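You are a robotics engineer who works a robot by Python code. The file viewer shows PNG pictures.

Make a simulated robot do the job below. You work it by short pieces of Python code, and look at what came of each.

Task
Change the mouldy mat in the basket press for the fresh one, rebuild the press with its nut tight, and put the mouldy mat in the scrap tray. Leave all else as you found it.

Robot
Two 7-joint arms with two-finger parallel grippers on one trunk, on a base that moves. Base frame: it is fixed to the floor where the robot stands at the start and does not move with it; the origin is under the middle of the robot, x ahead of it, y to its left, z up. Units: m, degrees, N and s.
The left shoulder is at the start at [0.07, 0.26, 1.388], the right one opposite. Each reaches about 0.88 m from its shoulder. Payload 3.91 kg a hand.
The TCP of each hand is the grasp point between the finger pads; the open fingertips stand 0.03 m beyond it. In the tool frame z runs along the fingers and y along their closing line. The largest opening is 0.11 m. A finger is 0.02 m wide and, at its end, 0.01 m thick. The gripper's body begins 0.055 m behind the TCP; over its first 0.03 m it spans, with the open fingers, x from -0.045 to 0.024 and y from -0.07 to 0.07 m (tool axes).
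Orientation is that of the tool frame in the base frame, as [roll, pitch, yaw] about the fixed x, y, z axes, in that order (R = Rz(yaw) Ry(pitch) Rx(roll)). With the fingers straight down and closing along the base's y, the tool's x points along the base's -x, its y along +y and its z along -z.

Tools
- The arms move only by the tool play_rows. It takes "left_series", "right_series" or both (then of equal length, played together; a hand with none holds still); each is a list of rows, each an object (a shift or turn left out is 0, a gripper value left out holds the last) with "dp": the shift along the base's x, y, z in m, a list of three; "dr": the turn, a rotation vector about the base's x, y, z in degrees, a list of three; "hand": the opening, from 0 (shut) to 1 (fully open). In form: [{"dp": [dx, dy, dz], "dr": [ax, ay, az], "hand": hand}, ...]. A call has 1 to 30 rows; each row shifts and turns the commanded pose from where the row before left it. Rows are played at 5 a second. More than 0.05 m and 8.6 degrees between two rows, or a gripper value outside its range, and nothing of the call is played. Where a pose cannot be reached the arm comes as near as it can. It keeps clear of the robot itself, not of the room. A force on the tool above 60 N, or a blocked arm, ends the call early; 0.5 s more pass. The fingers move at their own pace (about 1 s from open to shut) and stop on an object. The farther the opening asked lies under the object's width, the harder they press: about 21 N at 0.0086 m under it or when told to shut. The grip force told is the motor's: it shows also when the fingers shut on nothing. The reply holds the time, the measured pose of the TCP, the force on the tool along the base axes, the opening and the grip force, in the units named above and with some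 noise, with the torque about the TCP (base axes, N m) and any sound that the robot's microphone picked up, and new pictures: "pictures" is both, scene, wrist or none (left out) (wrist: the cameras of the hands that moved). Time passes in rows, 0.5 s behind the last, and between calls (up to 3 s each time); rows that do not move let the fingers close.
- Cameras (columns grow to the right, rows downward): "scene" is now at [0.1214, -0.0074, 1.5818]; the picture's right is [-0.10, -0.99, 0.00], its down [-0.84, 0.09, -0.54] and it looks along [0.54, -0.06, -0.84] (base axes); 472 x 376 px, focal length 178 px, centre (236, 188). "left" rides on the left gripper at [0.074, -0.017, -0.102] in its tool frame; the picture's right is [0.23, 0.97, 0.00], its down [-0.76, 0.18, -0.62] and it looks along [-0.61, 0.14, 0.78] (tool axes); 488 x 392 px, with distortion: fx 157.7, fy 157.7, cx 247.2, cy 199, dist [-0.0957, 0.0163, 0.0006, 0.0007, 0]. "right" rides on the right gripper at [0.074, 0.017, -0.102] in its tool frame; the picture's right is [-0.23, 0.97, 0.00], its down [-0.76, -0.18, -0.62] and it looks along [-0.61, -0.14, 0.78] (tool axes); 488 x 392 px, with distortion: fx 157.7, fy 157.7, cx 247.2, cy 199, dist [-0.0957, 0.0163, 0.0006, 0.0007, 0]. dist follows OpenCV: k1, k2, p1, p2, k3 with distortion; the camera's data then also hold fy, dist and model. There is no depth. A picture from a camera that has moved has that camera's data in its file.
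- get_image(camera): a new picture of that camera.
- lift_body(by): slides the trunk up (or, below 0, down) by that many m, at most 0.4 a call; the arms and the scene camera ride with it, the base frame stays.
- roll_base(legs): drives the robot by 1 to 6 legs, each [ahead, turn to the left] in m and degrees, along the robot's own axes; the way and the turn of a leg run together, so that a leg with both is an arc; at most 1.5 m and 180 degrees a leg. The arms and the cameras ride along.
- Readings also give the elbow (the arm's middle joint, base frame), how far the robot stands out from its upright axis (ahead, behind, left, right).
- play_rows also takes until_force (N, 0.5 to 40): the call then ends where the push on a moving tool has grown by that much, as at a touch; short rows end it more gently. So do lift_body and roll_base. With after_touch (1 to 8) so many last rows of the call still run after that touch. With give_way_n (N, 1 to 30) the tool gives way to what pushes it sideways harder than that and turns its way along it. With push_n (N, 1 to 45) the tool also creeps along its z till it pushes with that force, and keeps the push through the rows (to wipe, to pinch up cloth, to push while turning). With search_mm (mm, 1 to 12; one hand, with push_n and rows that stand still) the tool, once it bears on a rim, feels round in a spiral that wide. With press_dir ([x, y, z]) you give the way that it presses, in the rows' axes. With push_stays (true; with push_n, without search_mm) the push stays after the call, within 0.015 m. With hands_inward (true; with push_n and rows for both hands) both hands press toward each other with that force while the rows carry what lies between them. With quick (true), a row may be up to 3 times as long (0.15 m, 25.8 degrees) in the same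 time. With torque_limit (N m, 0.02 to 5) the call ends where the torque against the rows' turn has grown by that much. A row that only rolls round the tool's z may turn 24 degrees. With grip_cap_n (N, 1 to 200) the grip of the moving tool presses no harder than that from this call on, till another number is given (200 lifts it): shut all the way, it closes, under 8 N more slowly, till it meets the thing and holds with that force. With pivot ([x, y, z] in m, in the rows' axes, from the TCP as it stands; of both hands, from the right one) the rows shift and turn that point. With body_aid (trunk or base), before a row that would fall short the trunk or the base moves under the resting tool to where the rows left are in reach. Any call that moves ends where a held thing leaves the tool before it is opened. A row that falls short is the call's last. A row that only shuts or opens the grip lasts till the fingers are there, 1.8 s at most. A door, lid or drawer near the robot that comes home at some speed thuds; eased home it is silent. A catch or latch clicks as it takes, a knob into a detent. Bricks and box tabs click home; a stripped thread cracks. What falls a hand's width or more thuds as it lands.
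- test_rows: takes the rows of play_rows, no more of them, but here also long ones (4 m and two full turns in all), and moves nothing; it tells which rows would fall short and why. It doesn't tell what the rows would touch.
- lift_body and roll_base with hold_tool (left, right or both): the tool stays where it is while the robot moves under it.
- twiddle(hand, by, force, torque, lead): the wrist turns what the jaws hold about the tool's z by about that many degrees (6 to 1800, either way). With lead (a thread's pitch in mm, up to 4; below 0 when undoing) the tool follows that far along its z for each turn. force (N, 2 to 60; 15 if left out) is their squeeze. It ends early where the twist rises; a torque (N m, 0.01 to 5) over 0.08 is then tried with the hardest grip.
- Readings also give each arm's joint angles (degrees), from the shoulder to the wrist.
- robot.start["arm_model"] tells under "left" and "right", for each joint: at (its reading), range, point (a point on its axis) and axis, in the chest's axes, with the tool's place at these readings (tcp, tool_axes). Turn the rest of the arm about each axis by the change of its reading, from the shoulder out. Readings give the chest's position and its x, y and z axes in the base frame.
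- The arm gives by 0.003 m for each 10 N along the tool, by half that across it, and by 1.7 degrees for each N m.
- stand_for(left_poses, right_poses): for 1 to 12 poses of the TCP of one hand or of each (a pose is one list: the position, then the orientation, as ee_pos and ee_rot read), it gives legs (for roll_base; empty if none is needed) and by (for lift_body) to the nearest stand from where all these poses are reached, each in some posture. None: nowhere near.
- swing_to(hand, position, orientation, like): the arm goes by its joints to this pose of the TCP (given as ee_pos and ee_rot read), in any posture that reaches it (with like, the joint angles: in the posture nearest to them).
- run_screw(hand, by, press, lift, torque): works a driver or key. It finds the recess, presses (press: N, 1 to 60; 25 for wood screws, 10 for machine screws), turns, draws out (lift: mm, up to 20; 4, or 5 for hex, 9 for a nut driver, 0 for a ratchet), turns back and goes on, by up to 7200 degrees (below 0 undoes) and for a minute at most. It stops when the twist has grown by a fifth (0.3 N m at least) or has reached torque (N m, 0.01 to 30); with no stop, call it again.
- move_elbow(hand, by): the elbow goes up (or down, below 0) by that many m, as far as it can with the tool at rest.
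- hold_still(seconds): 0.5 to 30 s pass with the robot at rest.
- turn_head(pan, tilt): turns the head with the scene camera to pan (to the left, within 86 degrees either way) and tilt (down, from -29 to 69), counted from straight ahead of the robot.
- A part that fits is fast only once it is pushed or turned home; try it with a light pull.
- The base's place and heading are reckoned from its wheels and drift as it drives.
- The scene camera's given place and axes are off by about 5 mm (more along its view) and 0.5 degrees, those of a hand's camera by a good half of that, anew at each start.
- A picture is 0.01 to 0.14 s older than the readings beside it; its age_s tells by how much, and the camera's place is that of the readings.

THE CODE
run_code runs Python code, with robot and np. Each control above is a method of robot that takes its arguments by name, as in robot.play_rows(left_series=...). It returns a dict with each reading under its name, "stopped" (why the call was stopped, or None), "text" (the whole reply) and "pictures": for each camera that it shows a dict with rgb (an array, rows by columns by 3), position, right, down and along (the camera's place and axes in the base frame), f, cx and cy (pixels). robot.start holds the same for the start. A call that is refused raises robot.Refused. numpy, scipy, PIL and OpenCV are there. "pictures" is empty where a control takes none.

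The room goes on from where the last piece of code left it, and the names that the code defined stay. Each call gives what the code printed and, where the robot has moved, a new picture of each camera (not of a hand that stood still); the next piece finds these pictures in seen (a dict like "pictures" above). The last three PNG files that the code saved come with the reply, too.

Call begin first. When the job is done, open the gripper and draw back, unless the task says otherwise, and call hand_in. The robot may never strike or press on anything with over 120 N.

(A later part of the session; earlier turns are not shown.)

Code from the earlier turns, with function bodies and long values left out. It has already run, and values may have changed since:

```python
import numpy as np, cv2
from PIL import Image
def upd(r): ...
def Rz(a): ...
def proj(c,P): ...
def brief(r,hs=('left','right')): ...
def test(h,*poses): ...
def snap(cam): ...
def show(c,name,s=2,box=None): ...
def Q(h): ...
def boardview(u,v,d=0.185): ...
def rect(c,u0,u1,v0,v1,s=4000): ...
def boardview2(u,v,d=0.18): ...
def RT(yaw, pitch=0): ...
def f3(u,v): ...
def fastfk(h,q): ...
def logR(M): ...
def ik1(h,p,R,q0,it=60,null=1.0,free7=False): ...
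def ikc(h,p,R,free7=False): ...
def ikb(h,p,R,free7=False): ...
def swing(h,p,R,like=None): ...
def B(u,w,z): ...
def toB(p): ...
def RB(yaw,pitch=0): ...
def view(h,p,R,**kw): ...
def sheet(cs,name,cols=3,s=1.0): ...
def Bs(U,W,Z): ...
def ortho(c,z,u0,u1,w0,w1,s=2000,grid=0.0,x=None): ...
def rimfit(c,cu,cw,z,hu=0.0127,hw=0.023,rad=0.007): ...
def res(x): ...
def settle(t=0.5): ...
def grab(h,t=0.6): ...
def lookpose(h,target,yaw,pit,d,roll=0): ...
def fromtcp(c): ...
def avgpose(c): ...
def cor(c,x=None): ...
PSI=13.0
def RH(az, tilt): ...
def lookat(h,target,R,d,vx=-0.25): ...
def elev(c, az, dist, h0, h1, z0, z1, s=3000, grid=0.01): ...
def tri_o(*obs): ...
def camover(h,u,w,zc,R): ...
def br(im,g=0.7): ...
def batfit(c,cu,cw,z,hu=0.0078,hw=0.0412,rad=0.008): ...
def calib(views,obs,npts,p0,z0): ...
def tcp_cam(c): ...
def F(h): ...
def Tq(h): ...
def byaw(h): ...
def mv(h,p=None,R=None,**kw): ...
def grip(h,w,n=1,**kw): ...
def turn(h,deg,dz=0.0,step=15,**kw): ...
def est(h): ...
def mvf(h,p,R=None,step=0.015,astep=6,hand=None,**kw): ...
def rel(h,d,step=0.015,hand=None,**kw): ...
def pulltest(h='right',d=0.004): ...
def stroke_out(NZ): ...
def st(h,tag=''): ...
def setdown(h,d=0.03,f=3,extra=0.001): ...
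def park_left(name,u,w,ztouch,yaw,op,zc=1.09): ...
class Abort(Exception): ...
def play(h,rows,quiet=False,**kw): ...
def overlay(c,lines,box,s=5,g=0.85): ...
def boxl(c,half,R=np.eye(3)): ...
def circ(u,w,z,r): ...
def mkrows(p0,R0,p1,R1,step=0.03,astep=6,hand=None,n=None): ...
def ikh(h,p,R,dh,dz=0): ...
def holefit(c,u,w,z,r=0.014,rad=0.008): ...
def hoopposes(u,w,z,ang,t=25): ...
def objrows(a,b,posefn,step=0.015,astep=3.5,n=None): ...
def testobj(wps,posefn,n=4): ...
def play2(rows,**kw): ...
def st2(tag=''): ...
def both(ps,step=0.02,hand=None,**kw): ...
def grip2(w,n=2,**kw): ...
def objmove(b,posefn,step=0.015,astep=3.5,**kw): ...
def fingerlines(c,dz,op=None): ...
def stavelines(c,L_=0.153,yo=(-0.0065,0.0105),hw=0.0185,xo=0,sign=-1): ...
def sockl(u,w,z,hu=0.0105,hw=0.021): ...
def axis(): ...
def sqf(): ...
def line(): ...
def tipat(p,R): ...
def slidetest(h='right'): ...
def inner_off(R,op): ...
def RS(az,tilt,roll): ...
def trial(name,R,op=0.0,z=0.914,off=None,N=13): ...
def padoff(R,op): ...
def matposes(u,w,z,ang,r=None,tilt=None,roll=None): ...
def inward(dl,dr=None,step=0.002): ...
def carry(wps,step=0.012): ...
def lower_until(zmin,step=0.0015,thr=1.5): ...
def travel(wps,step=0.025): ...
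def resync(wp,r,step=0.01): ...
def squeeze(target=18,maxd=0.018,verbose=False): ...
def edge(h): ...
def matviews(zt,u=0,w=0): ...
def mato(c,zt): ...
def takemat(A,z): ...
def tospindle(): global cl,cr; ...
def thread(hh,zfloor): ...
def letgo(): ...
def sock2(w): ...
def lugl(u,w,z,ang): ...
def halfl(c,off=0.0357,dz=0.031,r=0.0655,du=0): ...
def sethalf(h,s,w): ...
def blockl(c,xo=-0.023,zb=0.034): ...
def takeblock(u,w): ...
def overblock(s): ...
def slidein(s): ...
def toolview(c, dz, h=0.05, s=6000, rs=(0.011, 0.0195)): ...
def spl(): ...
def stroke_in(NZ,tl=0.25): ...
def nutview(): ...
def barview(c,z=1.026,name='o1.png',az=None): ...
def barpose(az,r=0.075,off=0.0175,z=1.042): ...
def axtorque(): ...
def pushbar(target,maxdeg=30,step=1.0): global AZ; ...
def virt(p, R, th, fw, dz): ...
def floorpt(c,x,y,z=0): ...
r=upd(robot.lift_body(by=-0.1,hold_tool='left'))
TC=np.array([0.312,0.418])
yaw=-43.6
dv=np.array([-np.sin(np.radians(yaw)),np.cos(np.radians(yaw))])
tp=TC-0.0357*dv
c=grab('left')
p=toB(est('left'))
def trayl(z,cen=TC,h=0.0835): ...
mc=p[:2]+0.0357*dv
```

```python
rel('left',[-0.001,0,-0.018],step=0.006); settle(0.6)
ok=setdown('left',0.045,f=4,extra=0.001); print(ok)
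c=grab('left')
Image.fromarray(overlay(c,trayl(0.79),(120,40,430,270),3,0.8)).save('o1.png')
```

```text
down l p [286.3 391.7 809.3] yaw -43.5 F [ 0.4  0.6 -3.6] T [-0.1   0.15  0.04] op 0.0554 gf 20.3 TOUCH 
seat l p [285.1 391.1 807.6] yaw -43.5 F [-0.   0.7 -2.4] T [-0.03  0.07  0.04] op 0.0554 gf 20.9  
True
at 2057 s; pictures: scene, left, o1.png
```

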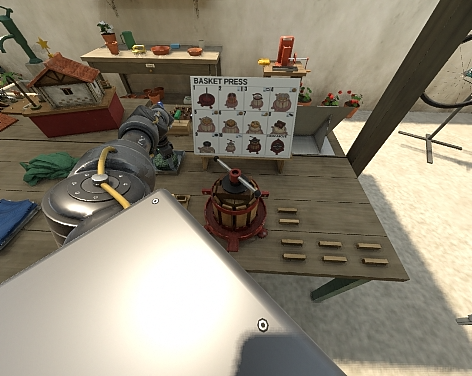

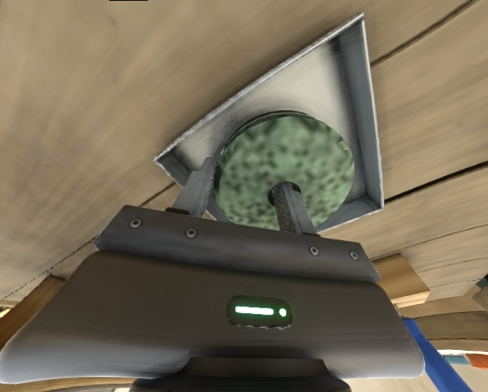

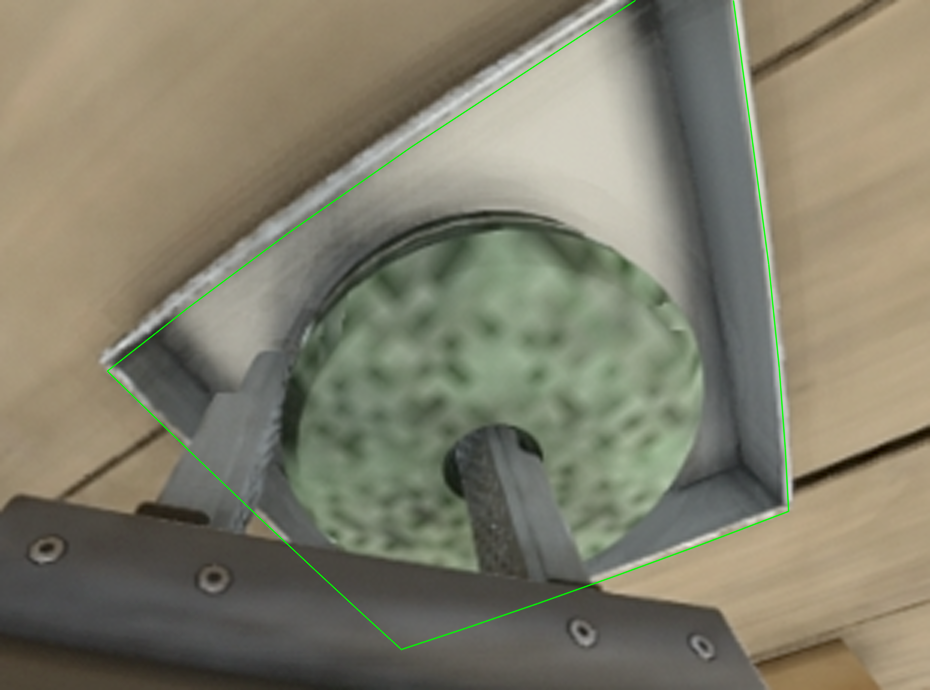

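```python
rel('left',[0,0,-0.0007]); grip('left',0.0615,3); st('left')
rel('left',[0,0,0.035],step=0.005); st('left')
rel('left',[0,0,0.025],step=0.012)
c=grab('left')
Image.fromarray(ortho(c,0.80,0.2,0.43,0.30,0.53,3000,0.02)).save('o1.png')
test('left',(B(0.15,0.41,0.90),RB(-76)),(B(0.05,0.42,0.92),RB(-100)))
```

```text
l p [286.1 392.1 808.6] yaw -43.5 F [ 0.2 -0.   0.6] T [ 0.02 -0.08 -0.01] op 0.0619 gf 0.6  
 l p [287.  392.  843.2] yaw -43.5 F [-1.2  0.6  0.2] T [ 0.01 -0.02  0.01] op 0.0614 gf 0.0  
every row is in reach
at 2062 s; pictures: scene, left, o1.png
```

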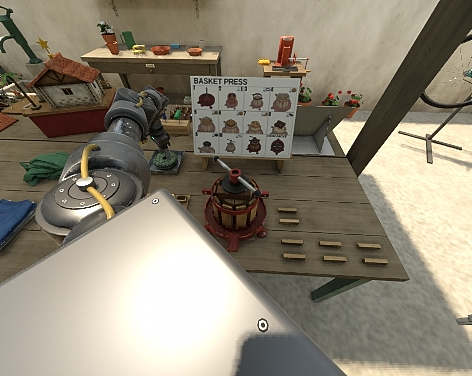

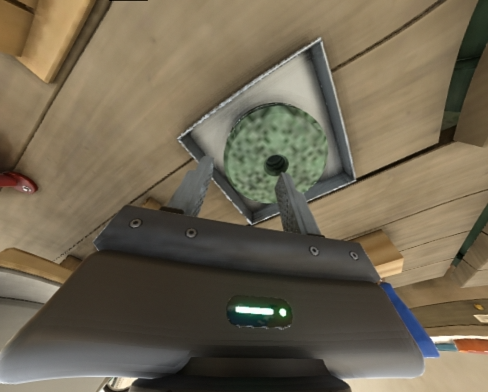

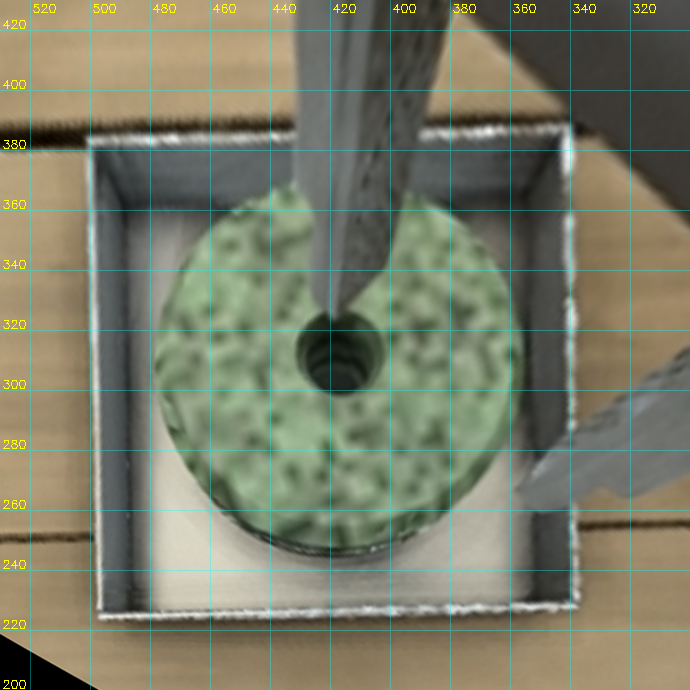

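```python
mv('left',B(0.15,0.41,0.90),RB(-76),step=0.025); mv('left',B(0.05,0.42,0.92),RB(-100),step=0.025)
r=upd(robot.lift_body(by=0.12)); st('left')
r=upd(robot.roll_base(legs=[[0,38]],hold_tool='left')); print(r['stopped'],r['robot x, y, heading']); st2()
test('left',(B(-0.15,0.45,1.10),RB(-90)))
test('right',(B(-0.18,-0.40,1.14),RB(90)))
```

```text
l p [  53.   419.5 1037. ] yaw -100.0 F [-0.9  0.  -0.6] T [-0.03 -0.    0.  ] op 0.0614 gf 0.0  
None [0.1264, -0.0872, -13.0]
 l p [  56.2  412.  1038.3] yaw -100.4 F [ 0.9 -0.1  1.5] T [0. 0. 0.] op 0.0614 gf 0.0  ['cut short: leg 1']
 r p [-251.  -421.5 1139.1] yaw 110.5 F [-0.1  0.1  0.6] T [-0.   -0.05  0.01] op 0.0503 gf 0.2  ['cut short: leg 1']
every row is in reach
every row is in reach
at 2071 s; pictures: scene, right, left
```

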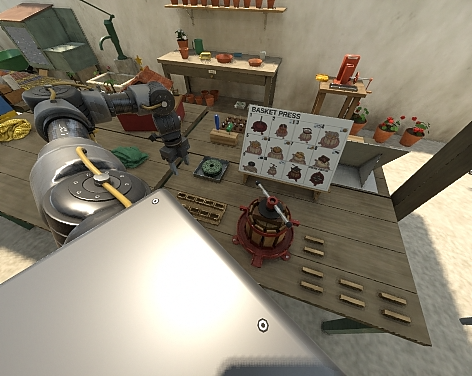

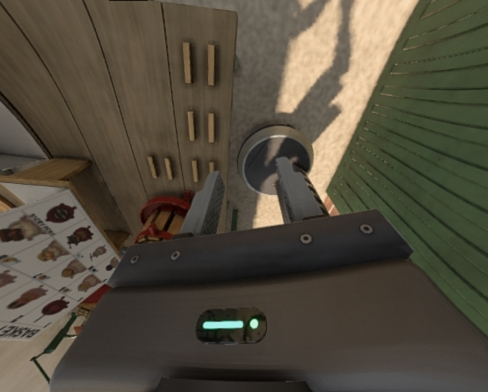

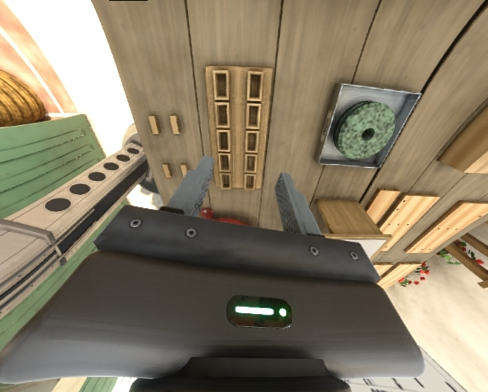

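```python
print([l for l in r['text'].split('\n') if not l.startswith(('left_','right_'))])
mv('left',B(-0.12,0.36,1.08),RB(-90,25),step=0.03,hand=1)
mv('right',B(-0.16,-0.30,1.08),RB(70,30),step=0.03,hand=1)
cl=grab('left'); cr=grab('right',0)
r2=upd(robot.turn_head(pan=22,tilt=50)); cs=r2['pictures']['scene']
def around(c,P,hw=60,s=6):
    uv=proj(c,P[None])[0].astype(int); x0,y0=max(0,uv[0]-hw),max(0,uv[1]-hw)
    return br(cv2.resize(c['rgb'][y0:y0+2*hw,x0:x0+2*hw],None,fx=s,fy=s,interpolation=cv2.INTER_CUBIC),0.7)
sheet([around(k,B(0,0.01,0.92),60,5) for k in (cl,cr,cs)],'o1.png',cols=3)
show(cs,'o2.png',2); st2()
```

```text
['clock: 2071.1', 'trunk travel left (down, up): [-0.853, 0.087]', 'robot x, y, heading: [0.1264, -0.0872, -13.0]', 'stands out: [0.483, 0.284, 0.709, 0.563]', 'chest position: [0.1269, -0.088, 1.343]', 'chest axes: [[0.9747, -0.2235, -0.0003], [0.2235, 0.9747, 0.0], [0.0003, -0.0001, 1.0]]', 'head pan, tilt: [45.1, 50.1]', 'cut short: leg 1']
 l p [-119.3  359.8 1079.4] yaw -90.4 F [ 0.3  0.1 -0.1] T [ 0.01 -0.01  0.  ] op 0.1102 gf 0.0  
 r p [-160.3 -299.6 1081. ] yaw 70.3 F [0.3 0.1 0.3] T [0.   0.02 0.04] op 0.1098 gf 0.0
at 2078 s; pictures: scene, right, left, o1.png, o2.png
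```

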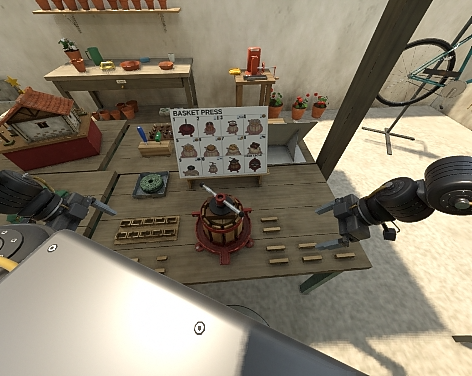

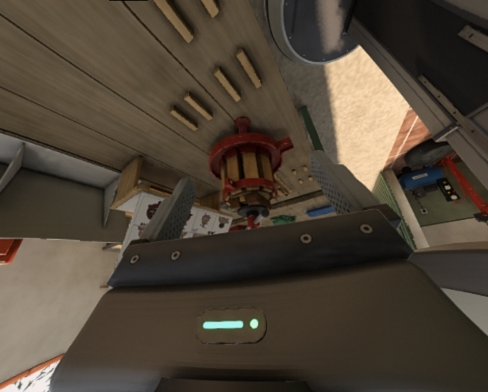

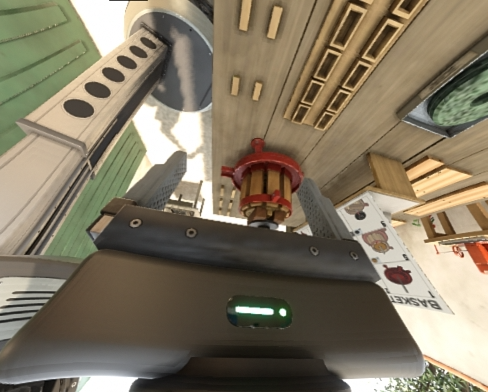

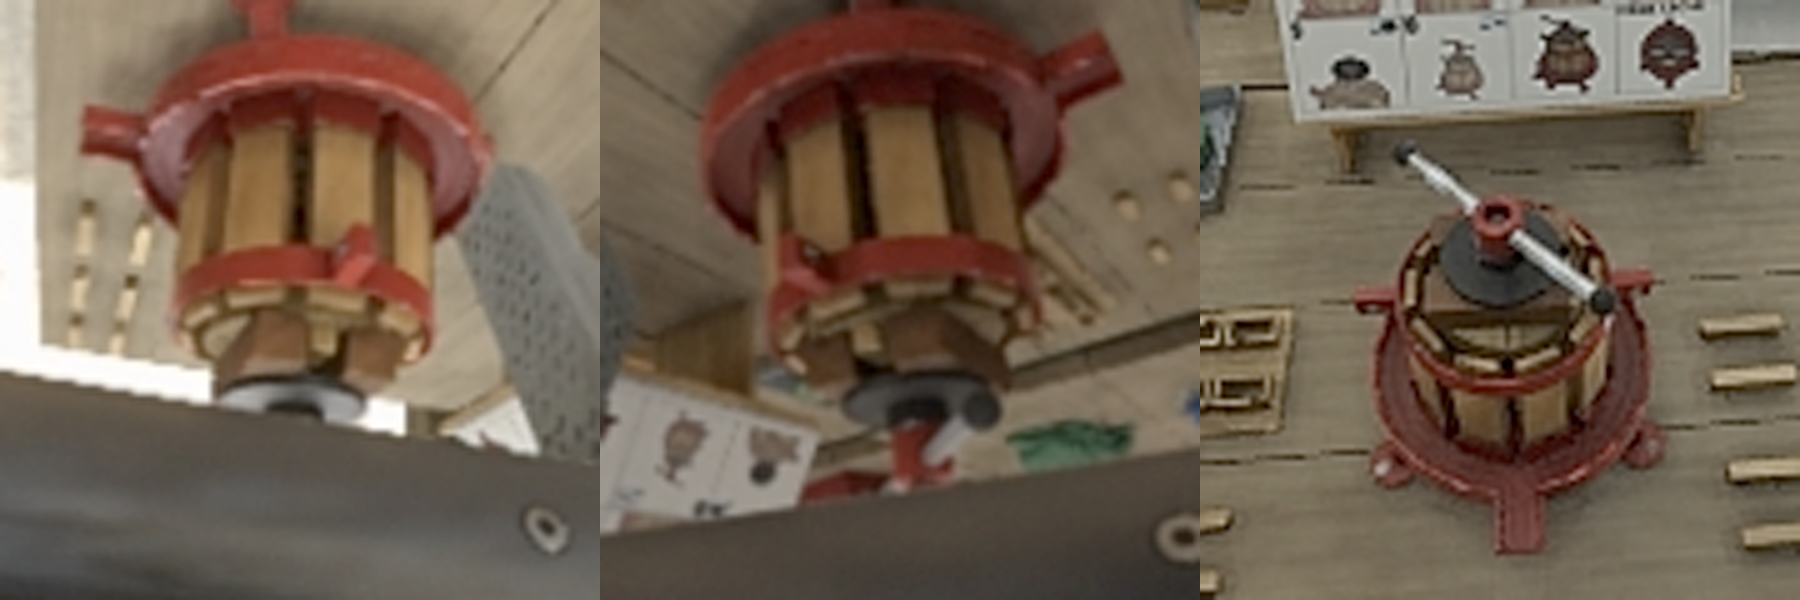

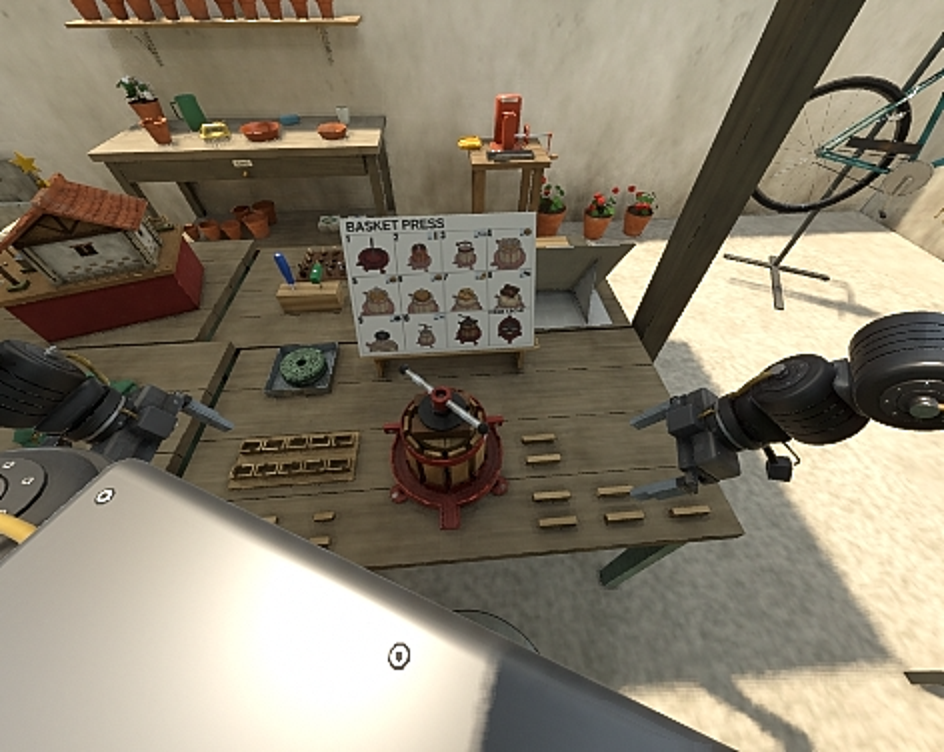

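```python
s0=robot.start['pictures']['scene']
r3=upd(robot.hold_still(seconds=2)); cs=snap('scene')
sheet([ortho(s0,0.77,-0.25,0.8,-0.7,0.95,600),ortho(cs,0.77,-0.25,0.8,-0.7,0.95,600)],'o1.png',cols=1)
```

```text
at 2080 s; pictures: scene, o1.png
```

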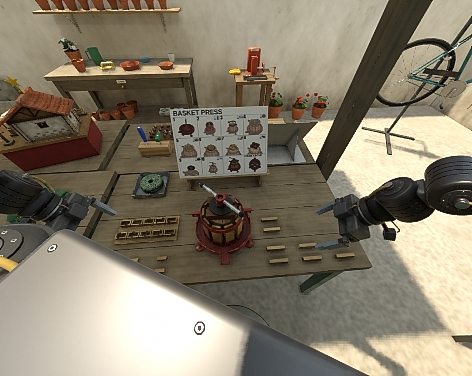

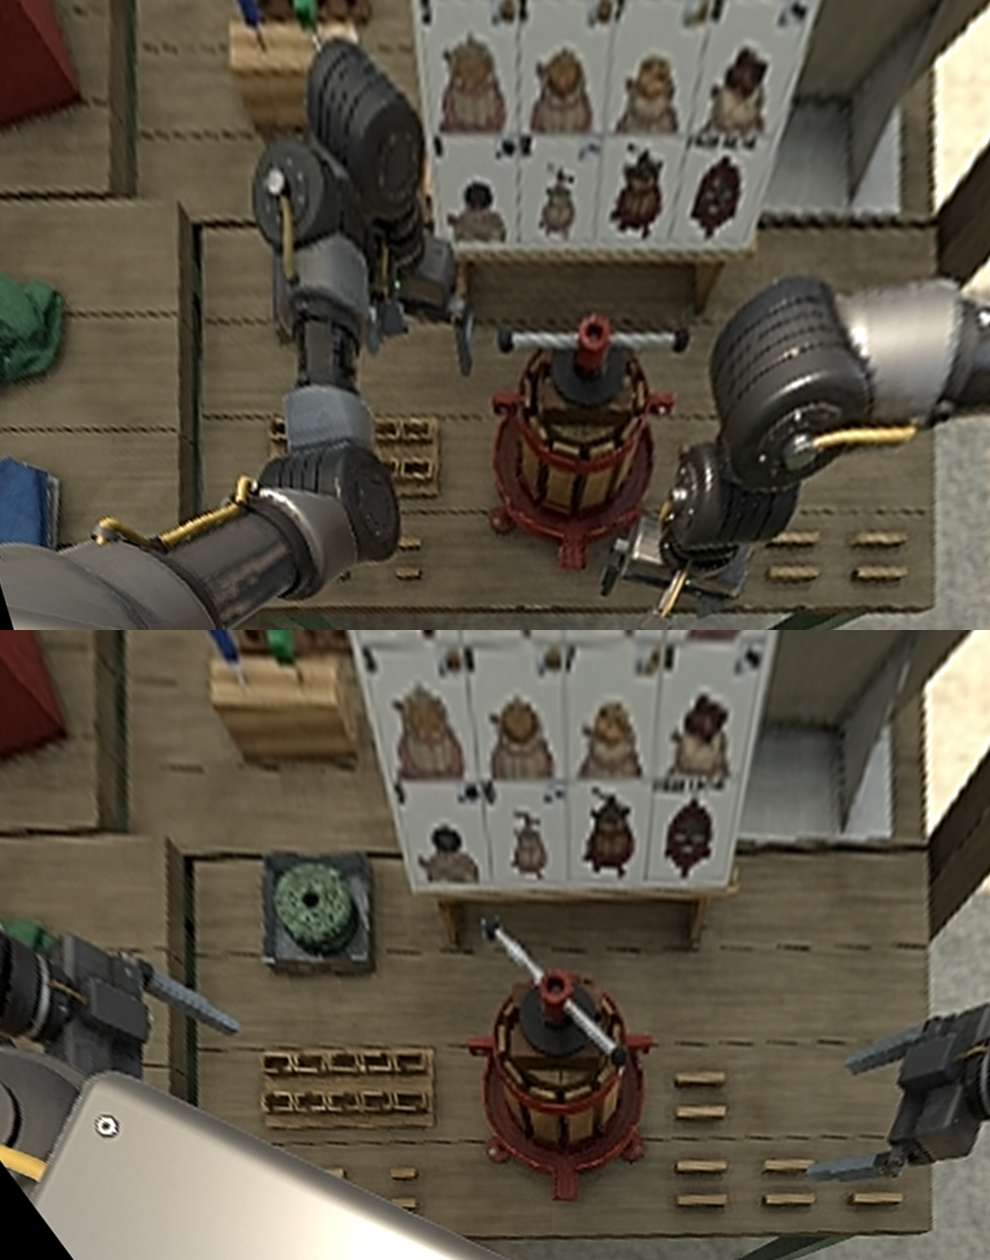

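Request:
hand_in()

```text
Handed in.
```

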